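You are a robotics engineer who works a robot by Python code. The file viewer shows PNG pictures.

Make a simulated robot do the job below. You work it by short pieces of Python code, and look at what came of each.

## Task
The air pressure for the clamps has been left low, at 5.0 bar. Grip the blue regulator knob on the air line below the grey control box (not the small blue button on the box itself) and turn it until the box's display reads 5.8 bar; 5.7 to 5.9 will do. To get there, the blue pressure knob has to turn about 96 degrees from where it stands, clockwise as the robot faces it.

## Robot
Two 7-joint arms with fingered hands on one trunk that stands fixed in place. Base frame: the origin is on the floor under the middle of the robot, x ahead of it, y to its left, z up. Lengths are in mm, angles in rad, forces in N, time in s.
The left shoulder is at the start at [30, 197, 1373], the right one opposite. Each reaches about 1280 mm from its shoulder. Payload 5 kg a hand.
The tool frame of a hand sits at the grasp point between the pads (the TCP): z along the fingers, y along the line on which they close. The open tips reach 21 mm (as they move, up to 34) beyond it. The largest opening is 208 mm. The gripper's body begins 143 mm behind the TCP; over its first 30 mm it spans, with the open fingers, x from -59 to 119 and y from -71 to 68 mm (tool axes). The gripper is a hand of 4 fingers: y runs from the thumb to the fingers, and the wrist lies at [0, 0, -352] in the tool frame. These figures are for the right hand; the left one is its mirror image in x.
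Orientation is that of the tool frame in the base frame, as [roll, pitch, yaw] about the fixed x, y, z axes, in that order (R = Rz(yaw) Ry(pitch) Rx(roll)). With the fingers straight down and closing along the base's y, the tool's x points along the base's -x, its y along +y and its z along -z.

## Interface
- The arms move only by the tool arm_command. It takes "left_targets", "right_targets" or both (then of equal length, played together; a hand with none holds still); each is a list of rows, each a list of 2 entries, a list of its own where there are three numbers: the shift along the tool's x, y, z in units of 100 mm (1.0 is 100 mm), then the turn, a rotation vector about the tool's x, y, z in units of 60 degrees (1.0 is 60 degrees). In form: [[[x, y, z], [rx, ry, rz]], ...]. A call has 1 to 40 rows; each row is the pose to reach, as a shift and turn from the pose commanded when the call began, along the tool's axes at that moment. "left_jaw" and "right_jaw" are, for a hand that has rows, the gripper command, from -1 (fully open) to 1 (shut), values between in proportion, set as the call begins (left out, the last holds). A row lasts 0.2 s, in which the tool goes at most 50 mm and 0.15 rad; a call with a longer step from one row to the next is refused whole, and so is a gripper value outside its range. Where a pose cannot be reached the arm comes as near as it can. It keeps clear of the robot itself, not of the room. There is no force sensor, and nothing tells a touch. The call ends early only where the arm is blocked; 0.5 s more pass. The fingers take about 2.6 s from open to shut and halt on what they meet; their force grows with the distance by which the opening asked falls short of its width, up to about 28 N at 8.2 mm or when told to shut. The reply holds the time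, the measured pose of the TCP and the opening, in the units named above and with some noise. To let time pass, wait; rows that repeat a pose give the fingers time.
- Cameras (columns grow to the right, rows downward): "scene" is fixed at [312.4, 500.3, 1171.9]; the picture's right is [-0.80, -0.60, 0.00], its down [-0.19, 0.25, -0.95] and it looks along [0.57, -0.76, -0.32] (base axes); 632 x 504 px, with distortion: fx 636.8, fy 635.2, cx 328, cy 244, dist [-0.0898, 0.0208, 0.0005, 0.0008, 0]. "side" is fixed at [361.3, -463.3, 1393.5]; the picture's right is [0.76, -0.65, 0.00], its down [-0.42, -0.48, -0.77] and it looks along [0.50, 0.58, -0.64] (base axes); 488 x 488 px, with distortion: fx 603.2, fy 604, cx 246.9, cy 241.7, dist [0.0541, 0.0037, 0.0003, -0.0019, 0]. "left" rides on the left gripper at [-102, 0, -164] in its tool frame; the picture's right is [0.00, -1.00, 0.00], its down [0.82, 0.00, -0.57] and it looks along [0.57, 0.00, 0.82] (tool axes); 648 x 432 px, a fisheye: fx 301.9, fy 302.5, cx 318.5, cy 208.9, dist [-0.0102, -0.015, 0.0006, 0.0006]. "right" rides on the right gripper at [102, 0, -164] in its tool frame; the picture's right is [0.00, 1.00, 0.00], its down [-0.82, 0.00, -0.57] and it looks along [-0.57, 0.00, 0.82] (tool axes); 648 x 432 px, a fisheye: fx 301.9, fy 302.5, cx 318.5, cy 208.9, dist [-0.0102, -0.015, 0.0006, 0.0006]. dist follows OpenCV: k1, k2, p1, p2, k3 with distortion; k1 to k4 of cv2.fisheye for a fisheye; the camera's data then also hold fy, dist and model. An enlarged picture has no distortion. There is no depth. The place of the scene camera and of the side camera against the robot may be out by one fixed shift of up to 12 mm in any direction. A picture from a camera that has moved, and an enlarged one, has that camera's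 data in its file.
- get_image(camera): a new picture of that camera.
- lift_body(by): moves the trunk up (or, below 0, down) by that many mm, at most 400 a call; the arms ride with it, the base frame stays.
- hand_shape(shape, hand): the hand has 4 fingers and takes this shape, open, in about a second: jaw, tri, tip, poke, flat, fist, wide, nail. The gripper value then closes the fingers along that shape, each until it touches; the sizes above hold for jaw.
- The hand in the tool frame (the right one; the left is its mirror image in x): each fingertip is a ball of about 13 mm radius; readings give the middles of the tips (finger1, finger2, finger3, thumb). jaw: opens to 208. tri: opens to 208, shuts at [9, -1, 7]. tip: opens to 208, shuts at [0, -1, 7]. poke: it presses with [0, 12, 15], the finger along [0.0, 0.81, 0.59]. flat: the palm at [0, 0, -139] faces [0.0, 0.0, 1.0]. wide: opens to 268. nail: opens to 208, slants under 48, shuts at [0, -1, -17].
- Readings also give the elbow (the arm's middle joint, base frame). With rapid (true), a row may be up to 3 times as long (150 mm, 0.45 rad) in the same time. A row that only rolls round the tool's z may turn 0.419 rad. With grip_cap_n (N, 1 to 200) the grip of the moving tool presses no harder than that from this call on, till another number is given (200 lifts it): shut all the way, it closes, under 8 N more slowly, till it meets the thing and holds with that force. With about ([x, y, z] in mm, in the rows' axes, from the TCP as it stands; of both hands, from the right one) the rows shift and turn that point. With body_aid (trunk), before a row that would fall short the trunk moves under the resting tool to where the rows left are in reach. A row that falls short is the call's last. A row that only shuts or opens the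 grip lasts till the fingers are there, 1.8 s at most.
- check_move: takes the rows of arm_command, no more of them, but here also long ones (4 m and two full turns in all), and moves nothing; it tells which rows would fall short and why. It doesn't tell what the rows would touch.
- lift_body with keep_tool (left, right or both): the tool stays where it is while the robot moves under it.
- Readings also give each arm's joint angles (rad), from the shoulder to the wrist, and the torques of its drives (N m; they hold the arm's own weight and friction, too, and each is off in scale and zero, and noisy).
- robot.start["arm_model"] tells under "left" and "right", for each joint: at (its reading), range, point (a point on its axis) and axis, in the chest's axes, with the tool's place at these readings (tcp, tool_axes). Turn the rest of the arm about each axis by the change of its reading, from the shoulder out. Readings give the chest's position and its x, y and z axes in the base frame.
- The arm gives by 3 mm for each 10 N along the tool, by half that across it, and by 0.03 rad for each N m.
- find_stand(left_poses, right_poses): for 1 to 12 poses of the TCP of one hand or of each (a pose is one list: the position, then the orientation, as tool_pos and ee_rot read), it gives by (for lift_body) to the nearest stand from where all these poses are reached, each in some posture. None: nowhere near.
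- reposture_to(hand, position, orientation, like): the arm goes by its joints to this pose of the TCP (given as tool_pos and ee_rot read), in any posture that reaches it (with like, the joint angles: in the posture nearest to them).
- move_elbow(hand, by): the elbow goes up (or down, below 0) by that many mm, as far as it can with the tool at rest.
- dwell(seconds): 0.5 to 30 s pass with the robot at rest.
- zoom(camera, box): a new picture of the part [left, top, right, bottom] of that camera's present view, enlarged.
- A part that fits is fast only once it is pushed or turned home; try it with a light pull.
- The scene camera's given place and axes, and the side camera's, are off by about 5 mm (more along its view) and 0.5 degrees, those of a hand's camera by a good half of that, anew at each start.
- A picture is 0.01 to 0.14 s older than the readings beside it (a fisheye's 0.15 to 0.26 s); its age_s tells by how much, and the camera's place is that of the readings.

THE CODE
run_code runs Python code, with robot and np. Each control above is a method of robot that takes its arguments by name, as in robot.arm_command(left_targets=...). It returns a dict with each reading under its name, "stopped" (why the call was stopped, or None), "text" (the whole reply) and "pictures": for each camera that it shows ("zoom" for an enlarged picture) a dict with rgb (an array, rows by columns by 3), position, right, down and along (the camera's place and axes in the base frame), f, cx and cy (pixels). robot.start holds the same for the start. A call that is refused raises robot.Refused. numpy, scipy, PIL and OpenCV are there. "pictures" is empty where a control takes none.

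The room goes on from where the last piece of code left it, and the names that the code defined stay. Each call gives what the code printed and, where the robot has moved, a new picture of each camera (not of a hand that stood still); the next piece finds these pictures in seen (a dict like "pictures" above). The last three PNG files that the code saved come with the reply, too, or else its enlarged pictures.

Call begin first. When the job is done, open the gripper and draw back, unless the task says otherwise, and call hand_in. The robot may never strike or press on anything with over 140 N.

Request:
begin()

```text
The code runs in /workdir/runs/start0.
t: 0.0
left_tool_pos: [721.8, 214.7, 974.1]
left_ee_rot: [-3.141, -0.002, 3.141]
left_opening: 207.9
left_shape: jaw
left_fingertips: [[-37.6, 117.0, 8.0], [0.1, 116.5, 8.8], [36.5, 117.1, 8.1], [0.1, -119.8, 5.7]]
left_joint angles: [-0.154, 0.852, -0.281, 1.655, -0.23, 0.653, 1.719]
left_joint torques: [-15.52, -49.49, 4.28, -15.31, -0.62, -0.42, 0.45]
left_elbow: [416.8, 251.1, 1655.8]
right_tool_pos: [741.0, -306.2, 913.8]
right_ee_rot: [3.14, -0.001, 3.142]
right_opening: 207.8
right_shape: jaw
right_fingertips: [[36.7, 115.6, 9.2], [0.1, 115.1, 8.3], [-37.8, 116.3, 9.4], [0.3, -119.0, 6.1]]
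right_joint angles: [0.122, 0.918, -0.105, 1.541, -0.431, 0.661, -1.415]
right_joint torques: [-20.85, -65.09, 4.92, -14.99, -0.13, -0.13, -0.93]
right_elbow: [429.3, -337.2, 1596.9]
trunk travel left (down, up): [-225.0, 265.0]
chest position: [6.8, 0.2, 1371.1]
chest axes: [[1.0, 0.0, -0.0048], [0.0, 1.0, 0.0003], [0.0048, -0.0003, 1.0]]
at 0 s; pictures: scene, right, left, side
```

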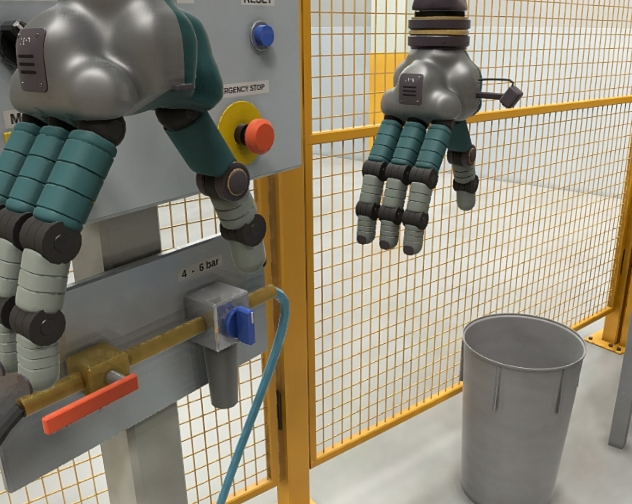

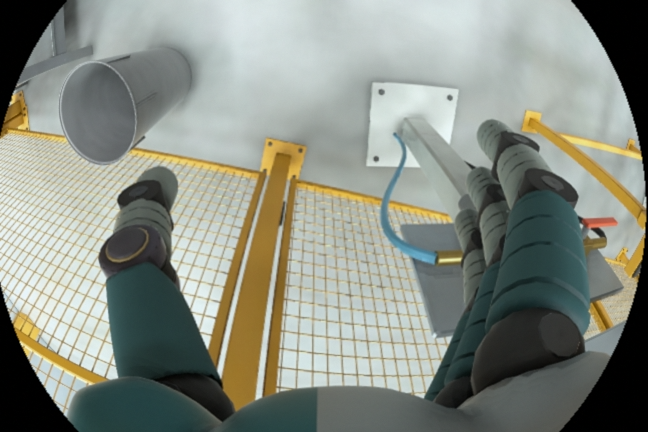

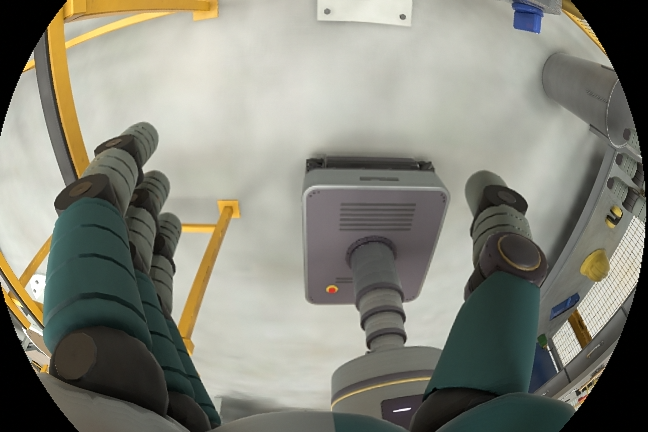

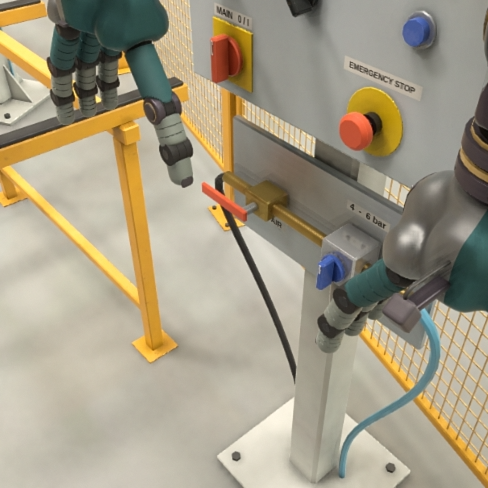

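```python
import json
print({k:(v if k not in('pictures',) else None) for k,v in robot.start.items() if k!='text'})
for c,p in robot.start['pictures'].items():
    print(c,{k:v for k,v in p.items() if k!='rgb'})
a=robot.zoom(camera='scene',box=[180,270,290,370])
b=robot.zoom(camera='side',box=[295,215,395,315])
from PIL import Image
Image.fromarray(a['pictures']['zoom']['rgb']).save('a.png')
Image.fromarray(b['pictures']['zoom']['rgb']).save('b.png')
for z in (a,b): print({k:v for k,v in z['pictures']['zoom'].items() if k!='rgb'}, z['pictures']['zoom']['rgb'].shape)
```

```text
{'stopped': None, 't': 0.0, 'left_tool_pos': [721.8, 214.7, 974.1], 'left_ee_rot': [-3.141, -0.002, 3.141], 'left_opening': 207.9, 'left_shape': 'jaw', 'left_fingertips': [[-37.6, 117.0, 8.0], [0.1, 116.5, 8.8], [36.5, 117.1, 8.1], [0.1, -119.8, 5.7]], 'left_joint angles': [-0.154, 0.852, -0.281, 1.655, -0.23, 0.653, 1.719], 'left_joint torques': [-15.52, -49.49, 4.28, -15.31, -0.62, -0.42, 0.45], 'left_elbow': [416.8, 251.1, 1655.8], 'right_tool_pos': [741.0, -306.2, 913.8], 'right_ee_rot': [3.14, -0.001, 3.142], 'right_opening': 207.8, 'right_shape': 'jaw', 'right_fingertips': [[36.7, 115.6, 9.2], [0.1, 115.1, 8.3], [-37.8, 116.3, 9.4], [0.3, -119.0, 6.1]], 'right_joint angles': [0.122, 0.918, -0.105, 1.541, -0.431, 0.661, -1.415], 'right_joint torques': [-20.85, -65.09, 4.92, -14.99, -0.13, -0.13, -0.93], 'right_elbow': [429.3, -337.2, 1596.9], 'trunk travel left (down, up)': [-225.0, 265.0], 'chest position': [6.8, 0.2, 1371.1], 'chest axes': [[1.0, 0.0, -0.0048], [0.0, 1.0, 0.0003], [0.0048, -0.0003, 1.0]], 'pictures': None, 'arm_model': {'left': {'at': [-0.15307, 0.8519, -0.28152, 1.6544, -0.23003, 0.65223, 1.7195], 'range': [[-2.25147, 2.25147], [-1.46608, 2.05949], [-2.56563, 2.56563], [0.03491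, 2.56563], [-2.86234, 2.86234], [-2.00713, 2.00713], [-3.00197, 3.00197]], 'point': [[24.3, 136.3, -165.4], [23.5, 197.4, 1.8], [129.7, 214.3, 96.7], [406.7, 250.5, 286.5], [526.7, 242.5, 200.7], [708.9, 215.4, -36.4], [709.5, 215.3, -106.4]], 'axis': [[-0.0045, 0.3432, 0.9393], [0.154, 0.9283, -0.3385], [-0.7406, -0.1183, -0.6615], [-0.0338, 0.9897, -0.1392], [-0.607, 0.0903, 0.7896], [0.1481, 0.989, 0.0007], [-0.0085, 0.0006, 1.0]], 'slides': [False, False, False, False, False, False, False], 'tcp': [711.9, 215.2, -388.6], 'tool_axes': [[-1.0, 0.0, -0.0085], [0.0, 1.0, -0.0006], [0.0085, -0.0006, -1.0]]}, 'right': {'at': [0.12165, 0.91787, -0.10507, 1.54147, -0.43127, 0.66148, -1.41494], 'range': [[-2.25147, 2.25147], [-1.46608, 2.05949], [-2.56563, 2.56563], [0.03491, 2.56563], [-2.86234, 2.86234], [-2.00713, 2.00713], [-3.00197, 3.00197]], 'point': [[24.3, -135.4, -165.3], [23.5, -196.4, 1.9], [136.3, -239.3, 79.6], [424.9, -334.8, 226.5], [544.7, -334.3, 140.0], [728.9, -305.7, -95.4], [729.5, -305.7, -165.4]], 'axis': [[0.0045, 0.3426, -0.9395], [0.1197, 0.9325, 0.3406], [0.7859, -0.2987, 0.5415], [0.1826, 0.9487, 0.2582], [0.6135, 0.0952, -0.7839], [-0.1552, 0.9879, -0.0015], [0.0086, -0.0001, -1.0]], 'slides': [False, False, False, False, False, False, False], 'tcp': [732.0, -305.8, -447.5], 'tool_axes': [[-1.0, 0.0, -0.0086], [0.0, 1.0, -0.0001], [0.0086, -0.0001, -1.0]]}}}
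scene {'position': array([ 312.4,  500.3, 1171.9]), 'right': array([-0.799 , -0.6014,  0.    ]), 'down': array([-0.191 ,  0.2537, -0.9483]), 'along': array([ 0.5703, -0.7576, -0.3175]), 'f': 636.8, 'cx': 328.0, 'cy': 244.0, 'fy': 635.2, 'dist': array([-0.0898,  0.0208,  0.0005,  0.0008,  0.    ]), 'model': 'radial', 'age_s': 0.038}
right {'position': array([ 640.8, -306.1, 1078.1]), 'right': array([ 0.0044,  1.    , -0.0012]), 'down': array([ 0.8213, -0.0028,  0.5705]), 'along': array([ 0.5705, -0.0035, -0.8213]), 'f': 301.9, 'cx': 318.5, 'cy': 208.9, 'fy': 302.5, 'dist': array([-0.0102, -0.015 ,  0.0006,  0.0006]), 'model': 'fisheye', 'age_s': 0.182}
left {'position': array([ 825.3,  215.3, 1138.6]), 'right': array([ 6.3e-03, -1.0e+00, -1.0e-04]), 'down': array([-0.8197, -0.0052,  0.5728]), 'along': array([-0.5728, -0.0035, -0.8197]), 'f': 301.9, 'cx': 318.5, 'cy': 208.9, 'fy': 302.5, 'dist': array([-0.0102, -0.015 ,  0.0006,  0.0006]), 'model': 'fisheye', 'age_s': 0.205}
side {'position': array([ 361.3, -463.3, 1393.5]), 'right': array([ 0.7557, -0.6549,  0.    ]), 'down': array([-0.4181, -0.4824, -0.7698]), 'along': array([ 0.5041,  0.5817, -0.6383]), 'f': 603.2, 'cx': 246.9, 'cy': 241.7, 'fy': 604.0, 'dist': array([ 0.0541,  0.0037,  0.0003, -0.0019,  0.    ]), 'model': 'radial', 'age_s': 0.053}
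{'position': array([ 312.4,  500.3, 1171.9]), 'right': array([-0.799 , -0.6014,  0.    ]), 'down': array([-0.191 ,  0.2537, -0.9483]), 'along': array([ 0.5703, -0.7576, -0.3175]), 'f': 3168.8, 'cx': 781.9, 'cy': -129.8, 'age_s': 0.038} (504, 632, 3)
{'position': array([ 361.3, -463.3, 1393.5]), 'right': array([ 0.7557, -0.6549,  0.    ]), 'down': array([-0.4181, -0.4824, -0.7698]), 'along': array([ 0.5041,  0.5817, -0.6383]), 'f': 2948.4, 'cx': -234.9, 'cy': 130.3, 'age_s': 0.053} (488, 488, 3)
at 0 s; pictures: a.png, b.png
```

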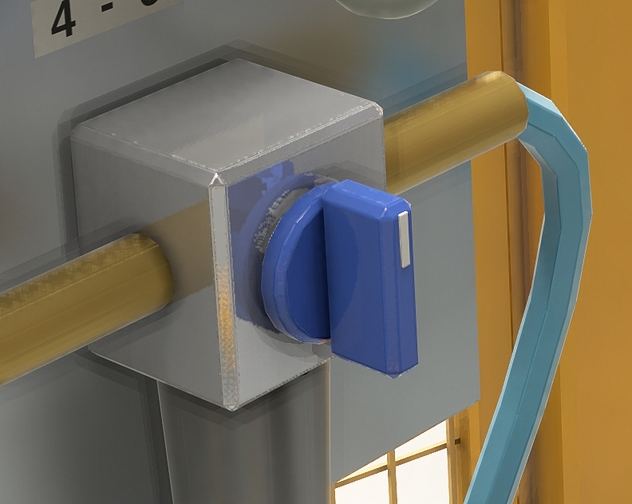

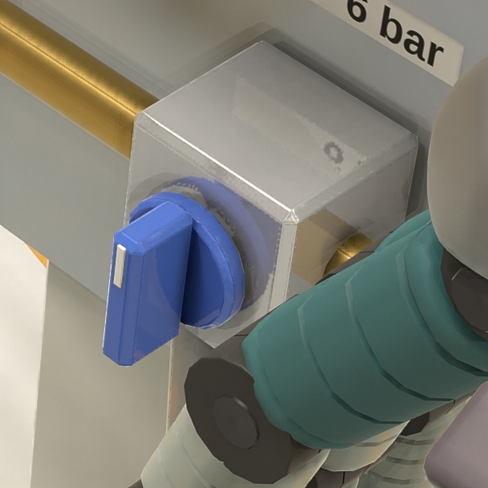

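```python
import cv2
from scipy.spatial.transform import Rotation as Rot
def ray(p,uv):
    u,v=uv
    if 'dist' in p and p.get('dist') is not None:
        K=np.array([[p['f'],0,p['cx']],[0,p.get('fy',p['f']),p['cy']],[0,0,1.]])
        pt=np.array([[[u,v]]],float)
        if p['model']=='fisheye': x,y=cv2.fisheye.undistortPoints(pt,K,np.array(p['dist'],float))[0,0]
        else: x,y=cv2.undistortPoints(pt,K,np.array(p['dist'],float))[0,0]
    else: x,y=(u-p['cx'])/p['f'],(v-p['cy'])/p['f']
    d=x*np.array(p['right'])+y*np.array(p['down'])+np.array(p['along'])
    return np.array(p['position'],float),d/np.linalg.norm(d)
def tri(*obs):
    A=np.zeros((3,3));B=np.zeros(3);rs=[ray(p,uv) for p,uv in obs]
    for o,d in rs:
        M=np.eye(3)-np.outer(d,d);A+=M;B+=M@o
    X=np.linalg.solve(A,B)
    return X,[float(np.linalg.norm(np.cross(X-o,d))) for o,d in rs]
def proj(p,X):
    d=np.array(X,float)-p['position'];c=np.array([d@p['right'],d@p['down'],d@p['along']])
    if p.get('dist') is not None:
        K=np.array([[p['f'],0,p['cx']],[0,p.get('fy',p['f']),p['cy']],[0,0,1.]])
        if p['model']=='fisheye': return cv2.fisheye.projectPoints(c.reshape(1,1,3),np.zeros(3),np.zeros(3),K,np.array(p['dist'],float))[0].ravel()
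        return cv2.projectPoints(c.reshape(1,1,3),np.zeros(3),np.zeros(3),K,np.array(p['dist'],float))[0].ravel()
    return np.array([p['cx']+p['f']*c[0]/c[2],p['cy']+p['f']*c[1]/c[2]])
np.set_printoptions(precision=3,suppress=True)
A0=a['pictures']['zoom'];B0=b['pictures']['zoom']
for n,u,v in [('mark top',(403,212),(121,246)),('mark bot',(406,267),(118,287)),('cube F+y',(217,176),(138,115)),('cube F-y',(381,108),(291,215)),('cube B+y',(72,128),(261,41)),('cube B-y',(233,58),(417,137)),('blade bot',(408,373),(113,362))]:
    print(n,*tri((A0,u),(B0,v)))
S=robot.start['pictures']
for n,u,v in [('estop',(262,136),(353,132)),('blue btn',(266,36),(414,32)),('lever end+y',(44,426),(204,187)),('lever end-y',(137,383),(245,216))]:
    print(n,*tri((S['scene'],u),(S['side'],v)))
```

```text
mark top [854.157 -50.812 821.587] [1.8662159322836194, 1.8662159322831777]
mark bot [854.286 -51.116 805.489] [1.954648262560237, 1.9546482625602732]
cube F+y [891.807 -20.876 832.258] [1.5029570850114462, 1.5029570850114324]
cube F-y [891.246 -81.426 832.019] [2.2503399234212016, 2.250339923420846]
cube B+y [947.702 -20.216 831.643] [1.3093395358989948, 1.3093395358990836]
cube B-y [948.44  -81.397 831.848] [0.7110989315882742, 0.7110989315881319]
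blade bot [855.423 -51.098 773.916] [2.2085016762049547, 2.2085016762046683]
estop [ 852.705  -81.12  1049.393] [0.04859038424174252, 0.04859038424201547]
blue btn [ 877.575 -120.734 1168.665] [0.49466371339466275, 0.4946637133946523]
lever end+y [872.647 241.688 794.852] [2.1022952928095093, 2.102295292809713]
lever end-y [868.365 128.794 796.264] [4.160479952777603, 4.16047995277739]
at 0 s; pictures: none, as the robot has not moved
```

```python
from scipy.spatial.transform import Slerp
last=dict(robot.start)
def RM(e): return Rot.from_euler('xyz',e).as_matrix()
cmd={h:(np.array(last[h+'_tool_pos'],float),RM(last[h+'_ee_rot'])) for h in('left','right')}
def Rx(d): return Rot.from_euler('x',d,degrees=True).as_matrix()
def Ry(d): return Rot.from_euler('y',d,degrees=True).as_matrix()
def Rz(d): return Rot.from_euler('z',d,degrees=True).as_matrix()
DOWN=np.diag([-1.,1,-1])
FWD=Ry(-90)@DOWN
print(FWD)
def rows_for(h,wps,step=35,astep=0.12):
    p0,R0=cmd[h];p,R=p0,R0;rows=[]
    for q,Q in wps:
        q=np.array(q,float)
        rv=Rot.from_matrix(R.T@Q).as_rotvec()
        n=max(1,int(np.ceil(max(np.linalg.norm(q-p)/step,np.linalg.norm(rv)/astep))))
        for i in range(1,n+1):
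            pi=p+(q-p)*i/n;Ri=R@Rot.from_rotvec(rv*i/n).as_matrix()
            rows.append([(R0.T@(pi-p0)/100).tolist(),(Rot.from_matrix(R0.T@Ri).as_rotvec()/(np.pi/3)).tolist()])
        p,R=q,Q
    return rows
def show(r,h):
    print('t',r['t'],'stopped',r['stopped'])
    for k in('tool_pos','ee_rot','opening','fingertips','joint angles','joint torques','elbow'): print(' ',h,k,r[h+'_'+k])
def go(h,wps,jaw=None,step=35,astep=0.12,hold=0,**kw):
    global last
    rows=rows_for(h,wps,step,astep);rows+= [rows[-1]]*hold
    assert len(rows)<=40,len(rows)
    k={h+'_targets':rows}
    if jaw is not None:k[h+'_jaw']=jaw
    r=robot.arm_command(**k,**kw);last=r
    q,Q=np.array(wps[-1][0],float),wps[-1][1]
    pm,Rm=np.array(r[h+'_tool_pos']),RM(r[h+'_ee_rot'])
    e=pm-q;ea=Rot.from_matrix(Rm@Q.T).as_rotvec()
    cmd[h]=(q,Q)
    show(r,h);print('  err',e,np.degrees(ea))
    if r['stopped'] or np.linalg.norm(e)>8 or np.linalg.norm(ea)>0.06:
        print('!!!',r['text']);cmd[h]=(pm,Rm)
    return r
def chk(h,wps):
    r=robot.check_move(**{h+'_targets':rows_for(h,wps,150,0.5)})
    print(r['text'])
print('A');chk('right',[([680,-306,880],Ry(-45)@DOWN),([720,-250,798],FWD),([740,-51,798],FWD),([856,-51,798],FWD),([856,-51,798],Rx(100)@FWD)])
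print('B');chk('right',[([680,-306,880],Ry(-45)@DOWN),([720,-250,798],FWD),([720,-250,798],Rx(-90)@FWD),([720,-250,798],Rx(-179)@FWD),([740,-51,798],Rx(-180)@FWD),([856,-51,798],Rx(-180)@FWD),([856,-51,798],Rx(-80)@FWD)])
print('B2');chk('right',[([680,-306,880],Ry(-45)@DOWN),([720,-250,798],FWD),([720,-250,798],Rx(90)@FWD),([720,-250,798],Rx(179)@FWD),([740,-51,798],Rx(-180)@FWD),([856,-51,798],Rx(-180)@FWD),([856,-51,798],Rx(-80)@FWD)])
print('L');chk('left',[([650,250,1050],DOWN),([680,280,1300],Rz(-20)@FWD)])
```

```text
[[-0.  0.  1.]
 [ 0.  1.  0.]
 [-1.  0. -0.]]
A
every row is in reach
right fingertips at the last pose, as now bent (base frame): [[864.0, -35.0, 921.0], [864.0, -71.0, 915.0], [864.0, -107.0, 908.0], [861.0, -31.0, 683.0]]
B
right hand would fall short: row 10, 11, 12, 13, 14, 16, 17, 18, 19 (row 10: joint 2, 7 at its end (1 is at the shoulder); short by 1.0 mm and 0.314 rad; another posture of the arm reaches the last pose; with body_aid the robot looks for a place from which the rows are in reach)
right fingertips at the last pose, as now bent (base frame): [[864.0, -67.0, 680.0], [864.0, -31.0, 686.0], [864.0, 5.0, 692.0], [861.0, -72.0, 918.0]]
B2
right hand would fall short: row 16, 17, 18, 19 (row 16: the arm would meet the other arm; short by 0.0 mm and 2.147 rad; another posture of the arm reaches the last pose; with body_aid the robot looks for a place from which the rows are in reach)
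right fingertips at the last pose, as now bent (base frame): [[864.0, -67.0, 680.0], [864.0, -31.0, 686.0], [864.0, 5.0, 692.0], [861.0, -72.0, 918.0]]
L
every row is in reach
left fingertips at the last pose, as now bent (base frame): [[725.0, 387.0, 1339.0], [725.0, 387.0, 1302.0], [725.0, 387.0, 1265.0], [642.0, 165.0, 1301.0]]
at 0 s; pictures: scene, side
```

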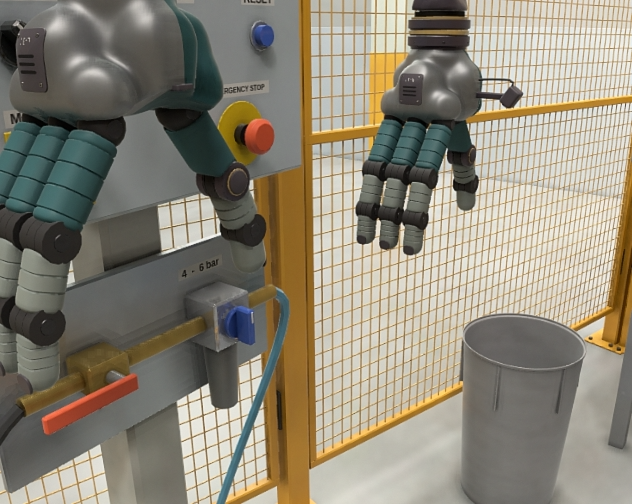

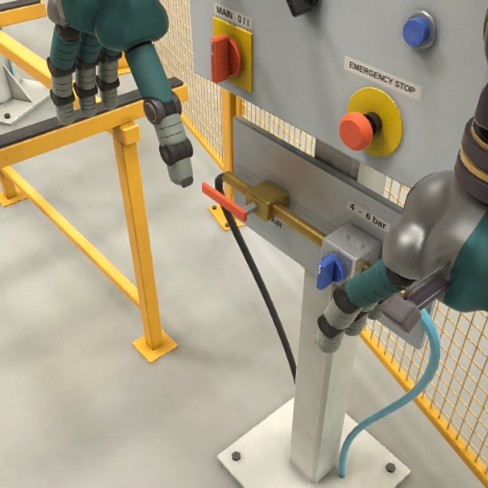

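```python
wp=[([660,215,1010],DOWN),([700,220,1330],Rz(-10)@Ry(-10)@FWD)]
chk('left',wp)
r=go('left',wp,step=30,astep=0.1)
```

```text
left hand would fall short: row 4, 5 (row 4: joint 4 at its end (1 is at the shoulder); short by 36.0 mm and 0.192 rad; another posture of the arm reaches the last pose; with body_aid the robot looks for a place from which the rows are in reach)
left fingertips at the last pose, as now bent (base frame): [[719.0, 335.0, 1369.0], [726.0, 334.0, 1333.0], [732.0, 333.0, 1297.0], [683.0, 101.0, 1333.0]]
t 4.2 stopped None
  left tool_pos [686.3, 217.0, 1215.9]
  left ee_rot [-3.055, 1.111, 3.102]
  left opening 207.9
  left fingertips [[-37.6, 117.0, 8.0], [0.1, 116.5, 8.8], [36.5, 117.1, 8.1], [0.1, -119.8, 5.7]]
  left joint angles [-0.592, 0.456, -0.843, 2.571, -0.353, -0.937, 1.676]
  left joint torques [-9.73, -24.14, 1.34, -11.6, -0.2, -5.08, 0.08]
  left elbow [244.7, 243.4, 1798.1]
  err [ -13.7   -3.  -114.1] [ 3.167 36.181  2.477]
!!! t: 4.2
left_tool_pos: [686.3, 217.0, 1215.9]
left_ee_rot: [-3.055, 1.111, 3.102]
left_opening: 207.9
left_shape: jaw
left_fingertips: [[-37.6, 117.0, 8.0], [0.1, 116.5, 8.8], [36.5, 117.1, 8.1], [0.1, -119.8, 5.7]]
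left_joint angles: [-0.592, 0.456, -0.843, 2.571, -0.353, -0.937, 1.676]
left_joint torques: [-9.73, -24.14, 1.34, -11.6, -0.2, -5.08, 0.08]
left_elbow: [244.7, 243.4, 1798.1]
left hand out of reach, approached as far as the arm can: row 15 (row 15: joint 4 at its end (1 is at the shoulder); short by 9.0 mm and 0.052 rad)
right_tool_pos: [740.5, -306.3, 914.1]
right_ee_rot: [3.138, -0.001, 3.142]
right_opening: 207.8
right_shape: jaw
right_fingertips: [[36.7, 115.6, 9.2], [0.1, 115.1, 8.3], [-37.8, 116.3, 9.4], [0.3, -119.0, 6.1]]
right_joint angles: [0.122, 0.92, -0.103, 1.538, -0.431, 0.665, -1.417]
right_joint torques: [-20.34, -64.98, 5.09, -14.75, -0.12, -0.23, -0.88]
right_elbow: [431.1, -336.6, 1592.9]
left joints allow a turn about the tool's z of: [6.283, -1.571]
trunk travel left (down, up): [-225.0, 265.0]
chest position: [5.4, 0.1, 1370.3]
chest axes: [[1.0, 0.0, -0.0038], [0.0, 1.0, 0.0003], [0.0038, -0.0003, 1.0]]
at 4 s; pictures: scene, left, side
```

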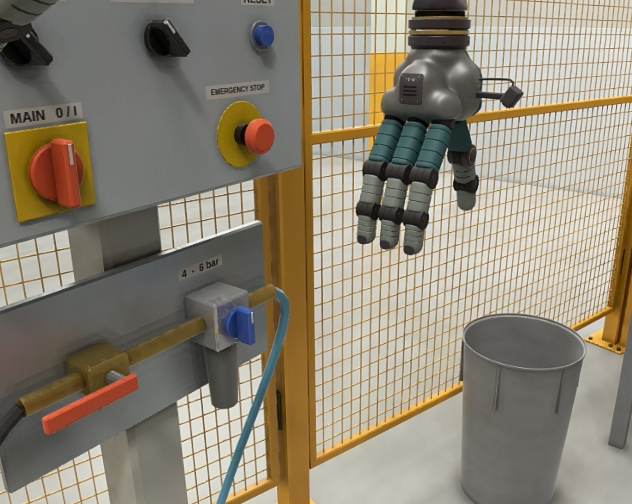

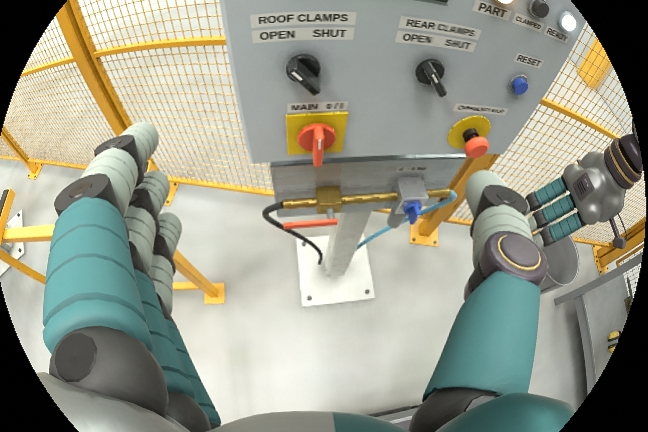

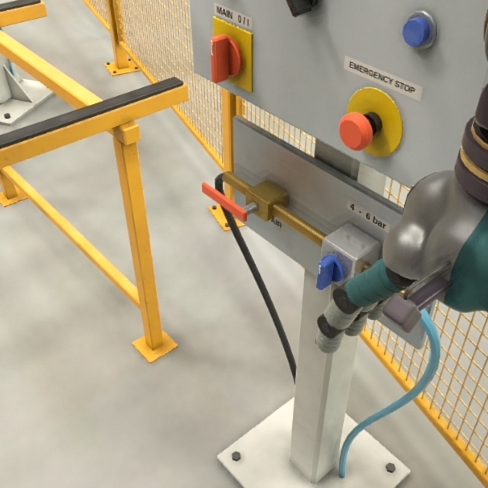

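```python
def ok(h,wps,step=100,astep=0.3):
    r=robot.check_move(**{h+'_targets':rows_for(h,wps,step,astep)});print(r['text']);return 'every row is in reach' in r['text']
wp=[([730,220,1230],Ry(20)@FWD),([765,230,1400],Rz(-8)@FWD)]
if ok('left',wp): r=go('left',wp,step=30,astep=0.1)
```

```text
every row is in reach
left fingertips at the last pose, as now bent (base frame): [[787.0, 347.0, 1437.0], [788.0, 347.0, 1400.0], [788.0, 347.0, 1363.0], [753.0, 112.0, 1400.0]]
t 6.3 stopped None
  left tool_pos [763.4, 232.0, 1400.7]
  left ee_rot [3.076, 1.57, 2.94]
  left opening 207.9
  left fingertips [[-37.6, 117.0, 8.0], [0.1, 116.5, 8.8], [36.5, 117.1, 8.1], [0.1, -119.8, 5.7]]
  left joint angles [-0.59, 0.405, -0.855, 2.461, -0.372, -1.25, 1.651]
  left joint torques [-10.07, -25.05, 2.82, -15.29, -0.15, -5.6, 0.2]
  left elbow [226.0, 257.0, 1804.7]
  err [-1.6  2.   0.7] [0.009 0.045 0.208]
at 6 s; pictures: scene, left, side
```

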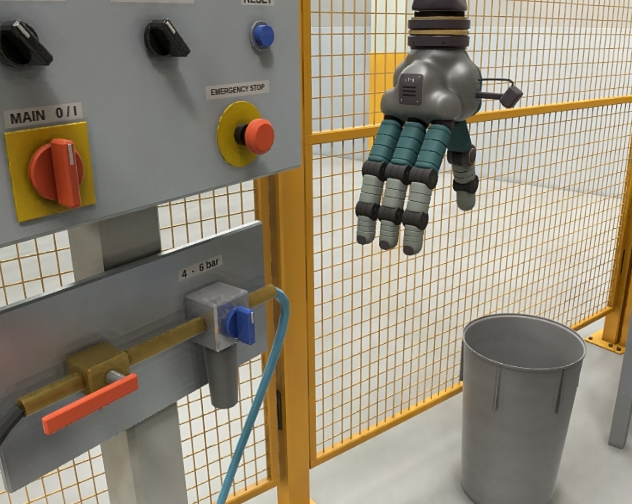

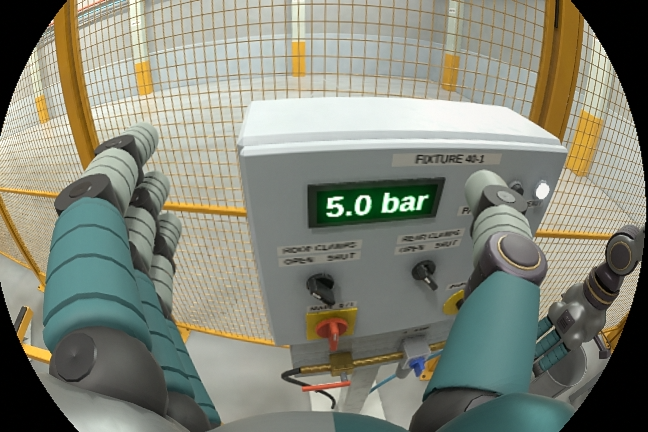

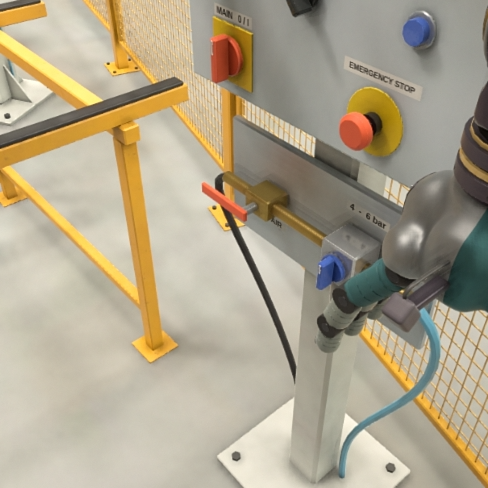

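```python
L0=seen['left']
wp=[([680,-306,880],Ry(-45)@DOWN),([720,-250,798],FWD),([740,-51,798],FWD)]
if ok('right',wp): r=go('right',wp,step=30,astep=0.1)
```

```text
every row is in reach
right fingertips at the last pose, as now bent (base frame): [[748.0, 65.0, 763.0], [748.0, 65.0, 800.0], [748.0, 65.0, 837.0], [745.0, -170.0, 800.0]]
t 11.9 stopped None
  right tool_pos [736.7, -47.3, 797.6]
  right ee_rot [-1.648, 1.567, -1.652]
  right opening 207.8
  right fingertips [[36.7, 115.6, 9.2], [0.1, 115.1, 8.3], [-37.8, 116.3, 9.4], [0.3, -119.0, 6.1]]
  right joint angles [-0.08, 1.827, -0.173, 1.655, 0.133, -1.895, -1.714]
  right joint torques [-16.88, -52.87, 2.46, 2.74, -1.13, -5.11, -0.62]
  right elbow [479.5, -115.6, 1229.5]
  err [-3.3  3.7 -0.4] [-0.217  0.017 -0.229]
at 12 s; pictures: scene, right, left, side
```

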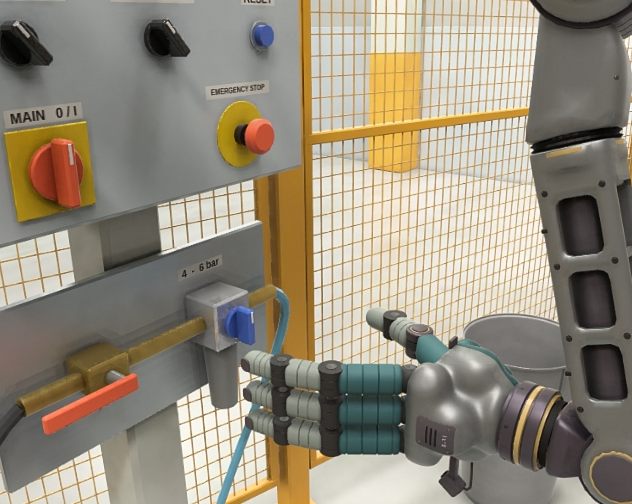

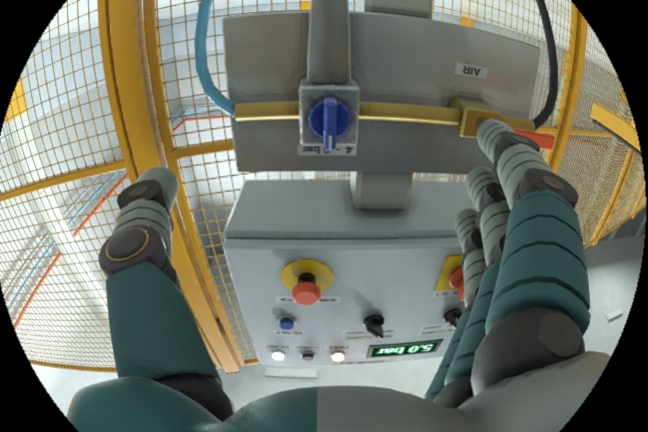

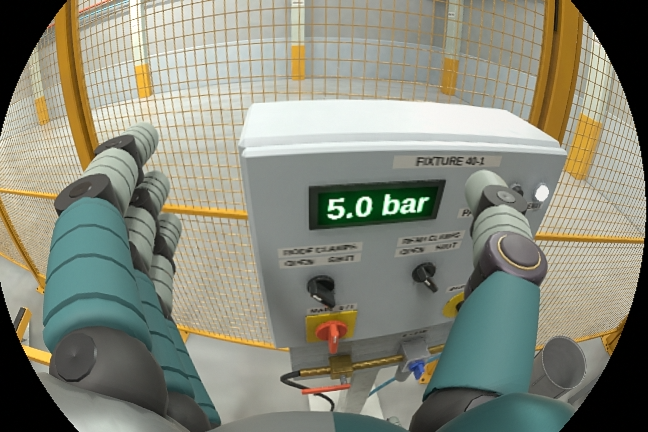

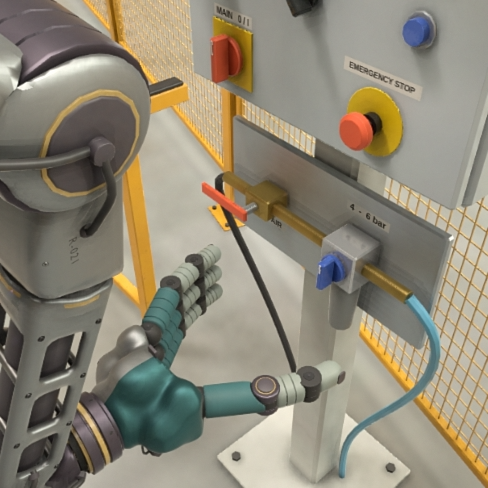

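```python
R1=seen['right']
z1=robot.zoom(camera='right',box=[285,80,375,170]);Z1=z1['pictures']['zoom']
Image.fromarray(Z1['rgb']).save('z1.png')
print({k:v for k,v in Z1.items() if k!='rgb'})
r=robot.hand_shape(shape='tri',hand='right');show(r,'right')
still=[[[0,0,0],[0,0,0]]]
for j in(0.6,0.88):
    r=robot.arm_command(right_targets=still*3,right_jaw=j);r=robot.dwell(seconds=1.5);show(r,'right')
```

```text
{'position': array([572.6, -48. , 695.6]), 'right': array([ 0.003,  1.   , -0.001]), 'down': array([-0.572,  0.002,  0.82 ]), 'along': array([ 0.82 , -0.002,  0.572]), 'f': 1952.1, 'cx': 242.7, 'cy': 900.8, 'age_s': 0.193}
t 12.8 stopped None
  right tool_pos [737.0, -47.5, 797.7]
  right ee_rot [-1.294, 1.566, -1.297]
  right opening 207.8
  right fingertips [[36.7, 115.6, 9.2], [0.1, 115.1, 8.3], [-37.2, 161.5, -17.2], [0.2, -119.9, 5.3]]
  right joint angles [-0.08, 1.829, -0.173, 1.653, 0.133, -1.897, -1.714]
  right joint torques [-17.13, -52.88, 2.42, 4.01, -1.03, -4.87, -0.53]
  right elbow [479.5, -115.6, 1229.5]
t 17.9 stopped None
  right tool_pos [737.1, -47.5, 798.0]
  right ee_rot [-1.312, 1.568, -1.315]
  right opening 42.5
  right fingertips [[36.7, 33.5, 8.4], [0.0, 33.3, 8.9], [-36.6, 164.8, -20.0], [0.2, -36.7, 6.7]]
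  right joint angles [-0.08, 1.829, -0.173, 1.653, 0.133, -1.897, -1.714]
  right joint torques [-16.77, -52.9, 2.7, 3.04, -1.07, -4.96, -0.73]
  right elbow [479.5, -115.6, 1229.5]
t 21.6 stopped None
  right tool_pos [737.1, -47.5, 798.0]
  right ee_rot [-1.309, 1.568, -1.311]
  right opening 11.7
  right fingertips [[37.8, 19.7, 8.1], [0.2, 19.0, 8.1], [-36.9, 161.7, -17.4], [-0.4, -20.6, 5.8]]
  right joint angles [-0.08, 1.829, -0.173, 1.653, 0.133, -1.897, -1.714]
  right joint torques [-16.99, -53.05, 2.66, 3.78, -1.06, -4.99, -0.67]
  right elbow [479.5, -115.6, 1229.5]
at 22 s; pictures: scene, right, side, z1.png
```

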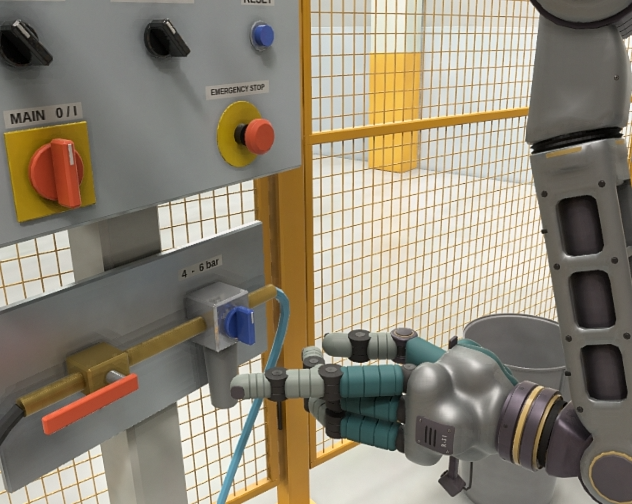

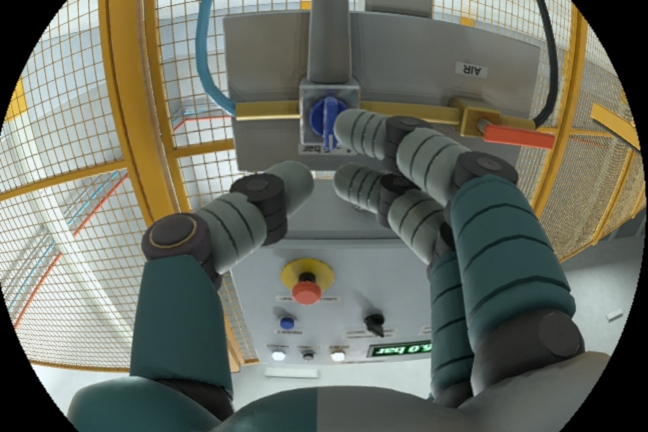

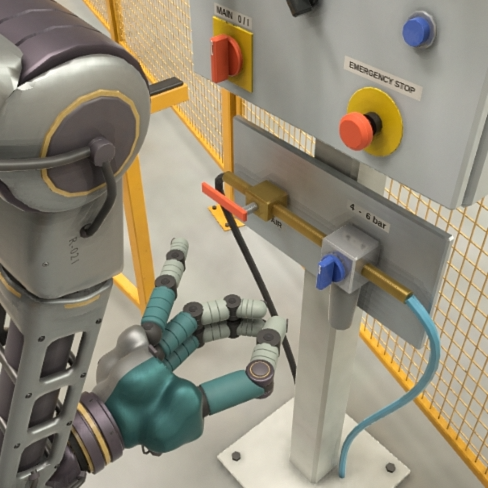

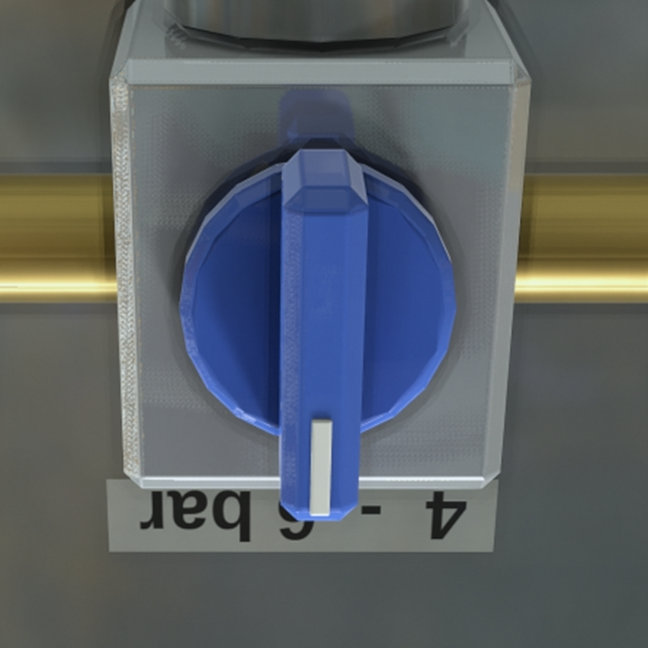

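```python
r=robot.hand_shape(shape='jaw',hand='right')
r=robot.arm_command(right_targets=still*3,right_jaw=0.55);r=robot.dwell(seconds=1.5);show(r,'right')
def pose(r,h='right'): return np.array(r[h+'_tool_pos']),RM(r[h+'_ee_rot'])
def tips(r,h='right'):
    p,R=pose(r,h);return [p+R@np.array(t) for t in r[h+'_fingertips']]
def zoomtips(cam,box,name,extra=()):
    z=robot.zoom(camera=cam,box=box);Z=z['pictures']['zoom'];im=Z['rgb'].copy()
    rr=z if 'right_tool_pos' in z else last
    for X in tips(rr):
        u=proj(Z,X);d=(X-Z['position'])@Z['along']
        cv2.circle(im,(int(round(u[0])),int(round(u[1]))),2,(255,0,0),-1)
        # silhouette of a 13 mm ball
        v=X-Z['position'];n=v/np.linalg.norm(v);e1=np.cross(n,[0.3,0.2,1]);e1/=np.linalg.norm(e1);e2=np.cross(n,e1)
        pts=np.array([proj(Z,X+13*(np.cos(t)*e1+np.sin(t)*e2)) for t in np.linspace(0,2*np.pi,60)])
        cv2.polylines(im,[np.round(pts).astype(np.int32)],True,(255,0,0),1)
        print(cam,u)
    for X in extra:
        u=proj(Z,X);cv2.drawMarker(im,(int(round(u[0])),int(round(u[1]))),(0,255,0),cv2.MARKER_CROSS,12,1)
    Image.fromarray(im).save(name);return Z
last=r
Zr=zoomtips('right',[235,95,405,265],'zr.png')
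Zs=zoomtips('scene',[265,310,385,430],'zs.png')
Zd=zoomtips('side',[205,270,325,390],'zd.png')
```

```text
t 28.0 stopped None
  right tool_pos [737.1, -47.5, 798.0]
  right ee_rot [-1.308, 1.567, -1.313]
  right opening 47.0
  right fingertips [[36.6, 35.7, 9.1], [-0.6, 35.7, 8.7], [-37.3, 35.3, 7.5], [-0.3, -38.7, 5.0]]
  right joint angles [-0.08, 1.829, -0.173, 1.653, 0.133, -1.897, -1.714]
  right joint torques [-17.11, -53.19, 2.0, 3.01, -1.02, -4.98, -0.78]
  right elbow [479.5, -115.6, 1229.5]
right [534.118 169.167]
right [512.161 359.938]
right [493.188 515.16 ]
right [115.227 370.177]
scene [195.591 333.467]
scene [194.369 220.278]
scene [196.234 105.245]
scene [360.006 128.229]
side [157.351 194.199]
side [155.748 119.298]
side [153.001  42.808]
side [296.505 249.331]
at 28 s; pictures: scene, right, side, zr.png, zs.png, zd.png
```

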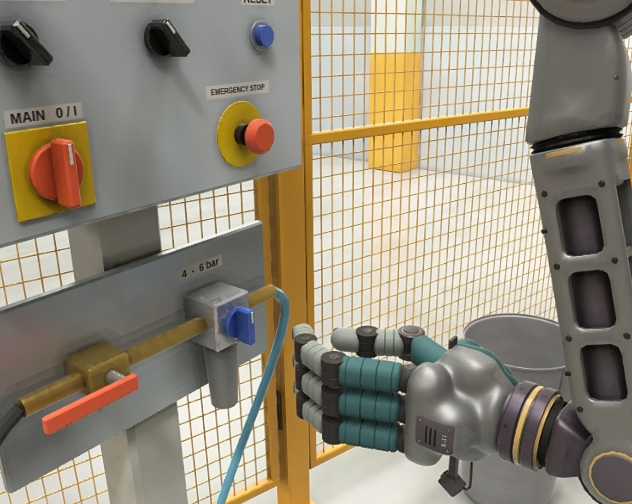

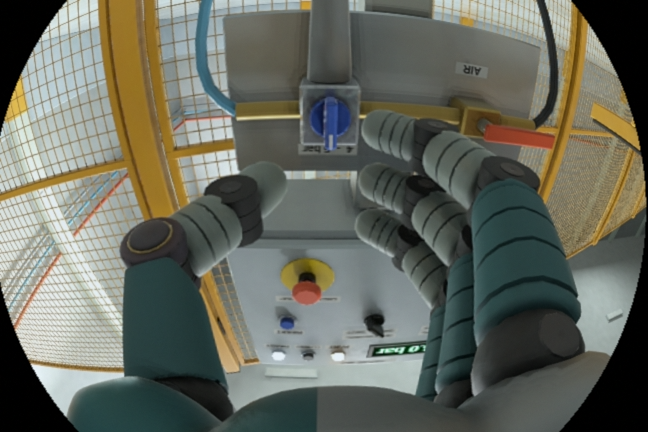

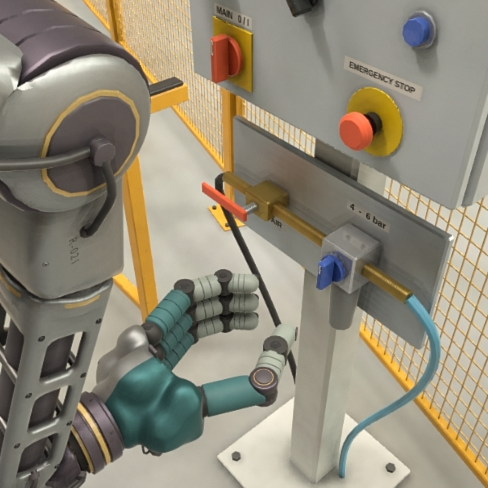

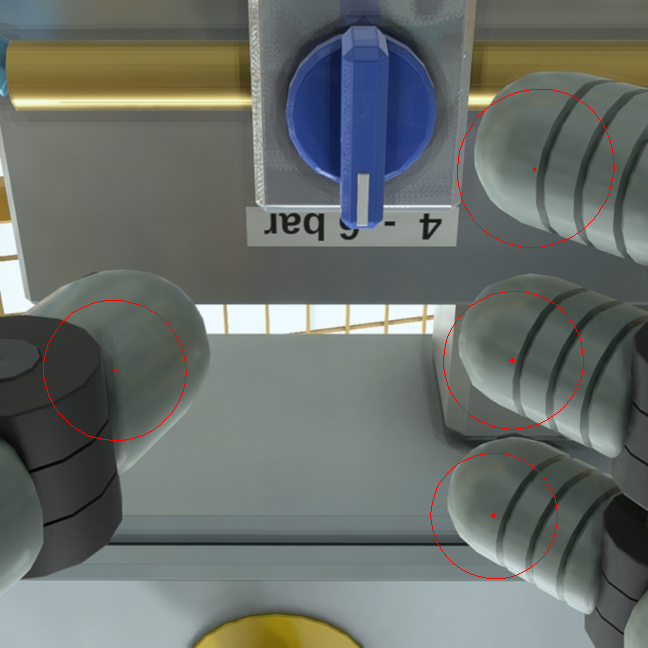

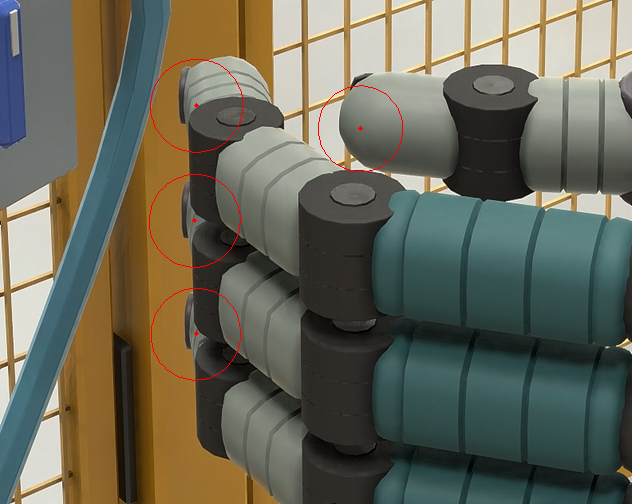

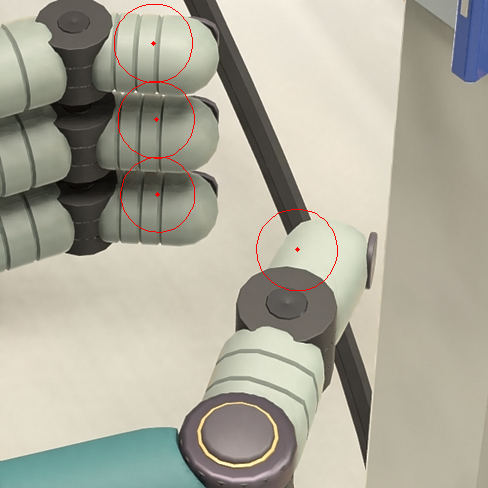

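```python
cmd['right']=pose(last)
r=go('right',[([815,-40,797],FWD)],step=15)
r=robot.dwell(seconds=0.6);last=r;show(r,'right')
Zr2=zoomtips('right',[235,75,405,245],'zr.png')
Zs2=zoomtips('scene',[200,280,320,400],'zs.png')
Zd2=zoomtips('side',[260,220,380,340],'zd.png')
```

```text
t 29.7 stopped None
  right tool_pos [818.7, -42.8, 798.5]
  right ee_rot [0.617, 1.566, 0.618]
  right opening 47.0
  right fingertips [[36.6, 35.7, 9.1], [-0.6, 35.7, 8.7], [-37.3, 35.3, 7.5], [-0.3, -38.7, 5.0]]
  right joint angles [-0.079, 1.806, -0.18, 1.499, 0.117, -1.723, -1.726]
  right joint torques [-18.77, -58.7, 3.05, -2.46, -1.21, -4.88, -0.71]
  right elbow [487.2, -117.1, 1239.7]
  err [ 3.7 -2.8  1.5] [ 0.159 -0.224  0.057]
t 30.3 stopped None
  right tool_pos [818.5, -42.6, 798.6]
  right ee_rot [1.611, 1.57, 1.615]
  right opening 47.0
  right fingertips [[36.6, 35.7, 9.1], [-0.6, 35.7, 8.7], [-37.3, 35.3, 7.5], [-0.3, -38.7, 5.0]]
  right joint angles [-0.079, 1.805, -0.18, 1.503, 0.117, -1.721, -1.724]
  right joint torques [-18.41, -58.82, 2.71, -1.32, -1.13, -4.98, -0.76]
  right elbow [487.2, -119.2, 1239.3]
right [527.559 249.572]
right [506.779 436.933]
right [488.76  589.388]
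right [117.859 447.211]
scene [252.141 378.34 ]
scene [248.008 269.58 ]
scene [246.715 159.25 ]
scene [417.877 187.195]
side [ 91.562 281.631]
side [ 94.73  207.392]
side [ 97.155 131.633]
side [238.571 324.443]
at 30 s; pictures: scene, right, side, zr.png, zs.png, zd.png
```

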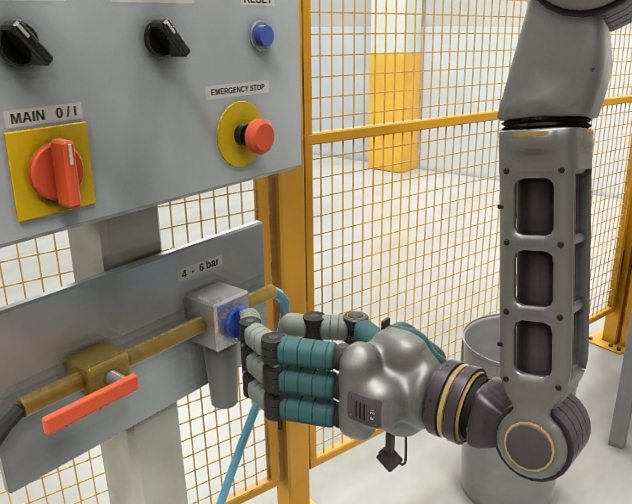

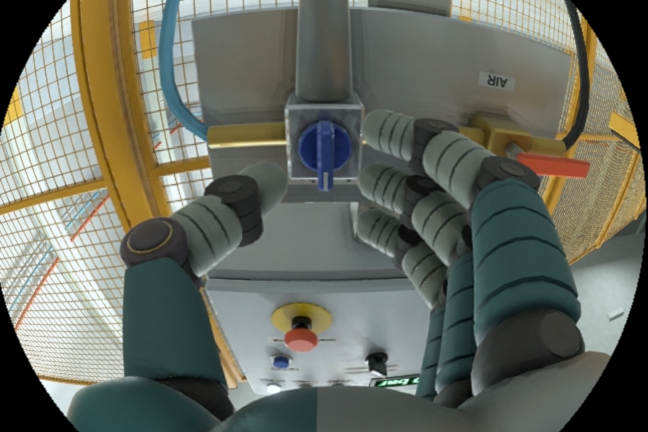

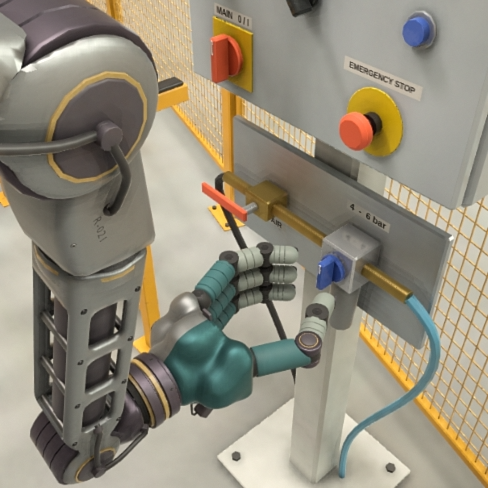

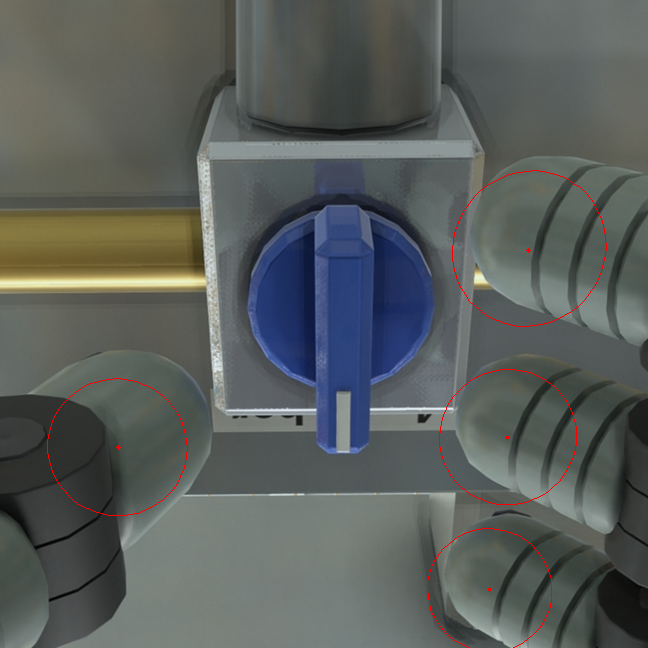

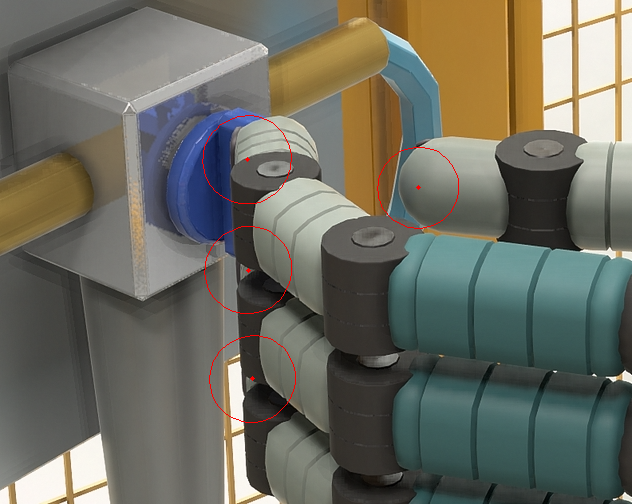

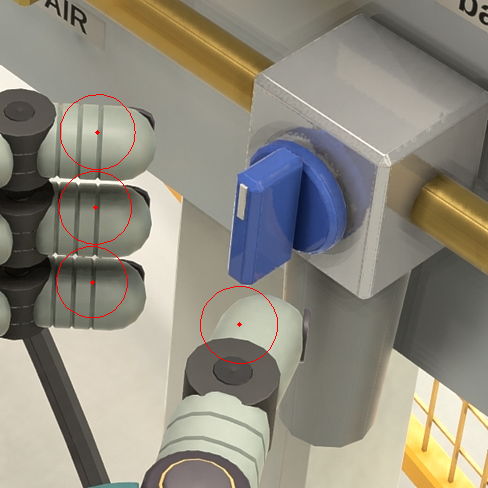

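```python
def corr(p,dr,dd):
    q=dict(p);q['position']=p['position']-dr*p['right']-dd*p['down'];return q
A1=corr(A0,6.2,-2.8);B1=corr(B0,7.8,3.3);H1=corr(Z1,3.3,-3.3);H2=corr(Zr2,3.3,-3.3)
for n,obs in [('mark top',[(A1,(403,212)),(B1,(121,246)),(H1,(320,515)),(H2,(343,452))]),
              ('mark bot',[(A1,(406,267)),(B1,(118,287)),(H1,(322,420)),(H2,(343,392))]),
              ('blade bot',[(A1,(408,373)),(B1,(113,362)),(H1,(324,209)),(H2,(344,254))])]:
    print(n,*tri(*obs));print('   fixed',*tri(*obs[:2]));print('   hand',*tri(*obs[2:]))
def onx(p,uv,x):
    o,d=ray(p,uv);return o+d*(x-o[0])/d[0]
# blade root and disc
print('blade root top +y',onx(A1,(325,197),879), 'root bottom',onx(A1,(330,343),879))
def ony(p,uv,y):
    o,d=ray(p,uv);return o+d*(y-o[1])/d[1]
print('root line on y=-34.5',ony(A1,(325,200),-34.5),ony(A1,(330,340),-34.5),' front edge',ony(A1,(385,225),-34.5))
print('root line side',ony(B1,(193,220),-47),ony(B1,(181,322),-47),'front edge',ony(B1,(140,255),-47))
for uv in[(248,305),(434,305),(341,387),(341,211),(316,330),(372,330)]: print(uv,onx(H2,uv,879),onx(H2,uv,856))
```

```text
mark top [852.729 -40.941 821.811] [1.1039684048521774, 1.1466226139046427, 0.8910556184466061, 0.061316636510269786]
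   fixed [853.089 -41.555 821.474] [0.9751951545030265, 0.9751951545029605]
   hand [853.688 -40.51  822.485] [0.4602358102828578, 0.46023581028283145]
mark bot [852.473 -41.136 806.221] [1.198167073781644, 1.4052121238431514, 1.0804392409521282, 0.23159651089051214]
   fixed [853.199 -41.92  805.439] [0.9793165564826036, 0.9793165564827517]
   hand [853.263 -40.606 806.965] [0.4865038639466345, 0.4865038639466521]
blade bot [853.279 -41.3   775.288] [1.4967587940721483, 1.564908127717364, 0.9724198280722538, 0.47538365312083264]
   fixed [854.294 -42.024 773.995] [1.0808819508905487, 1.0808819508905827]
   hand [854.6   -40.803 776.295] [0.2791338935181768, 0.27913389351816753]
blade root top +y [879.    -39.638 818.583] root bottom [879.    -38.782 775.745]
root line on y=-34.5 [873.75  -34.5   821.012] [874.513 -34.5   779.757]  front edge [852.037 -34.5   819.841]
root line side [878.402 -47.    821.776] [878.687 -47.    780.372] front edge [855.912 -47.    821.209]
(248, 305) [879.    -62.709 797.634] [856.    -61.056 787.701]
(434, 305) [879.    -19.357 797.979] [856.    -22.105 788.011]
(341, 387) [879.    -40.907 819.249] [856.    -41.467 807.122]
(341, 211) [879.    -41.175 775.633] [856.    -41.708 767.934]
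(316, 330) [879.    -46.913 804.074] [856.    -46.863 793.488]
(372, 330) [879.    -33.666 804.181] [856.    -34.961 793.583]
at 30 s; pictures: none, as the robot has not moved
```

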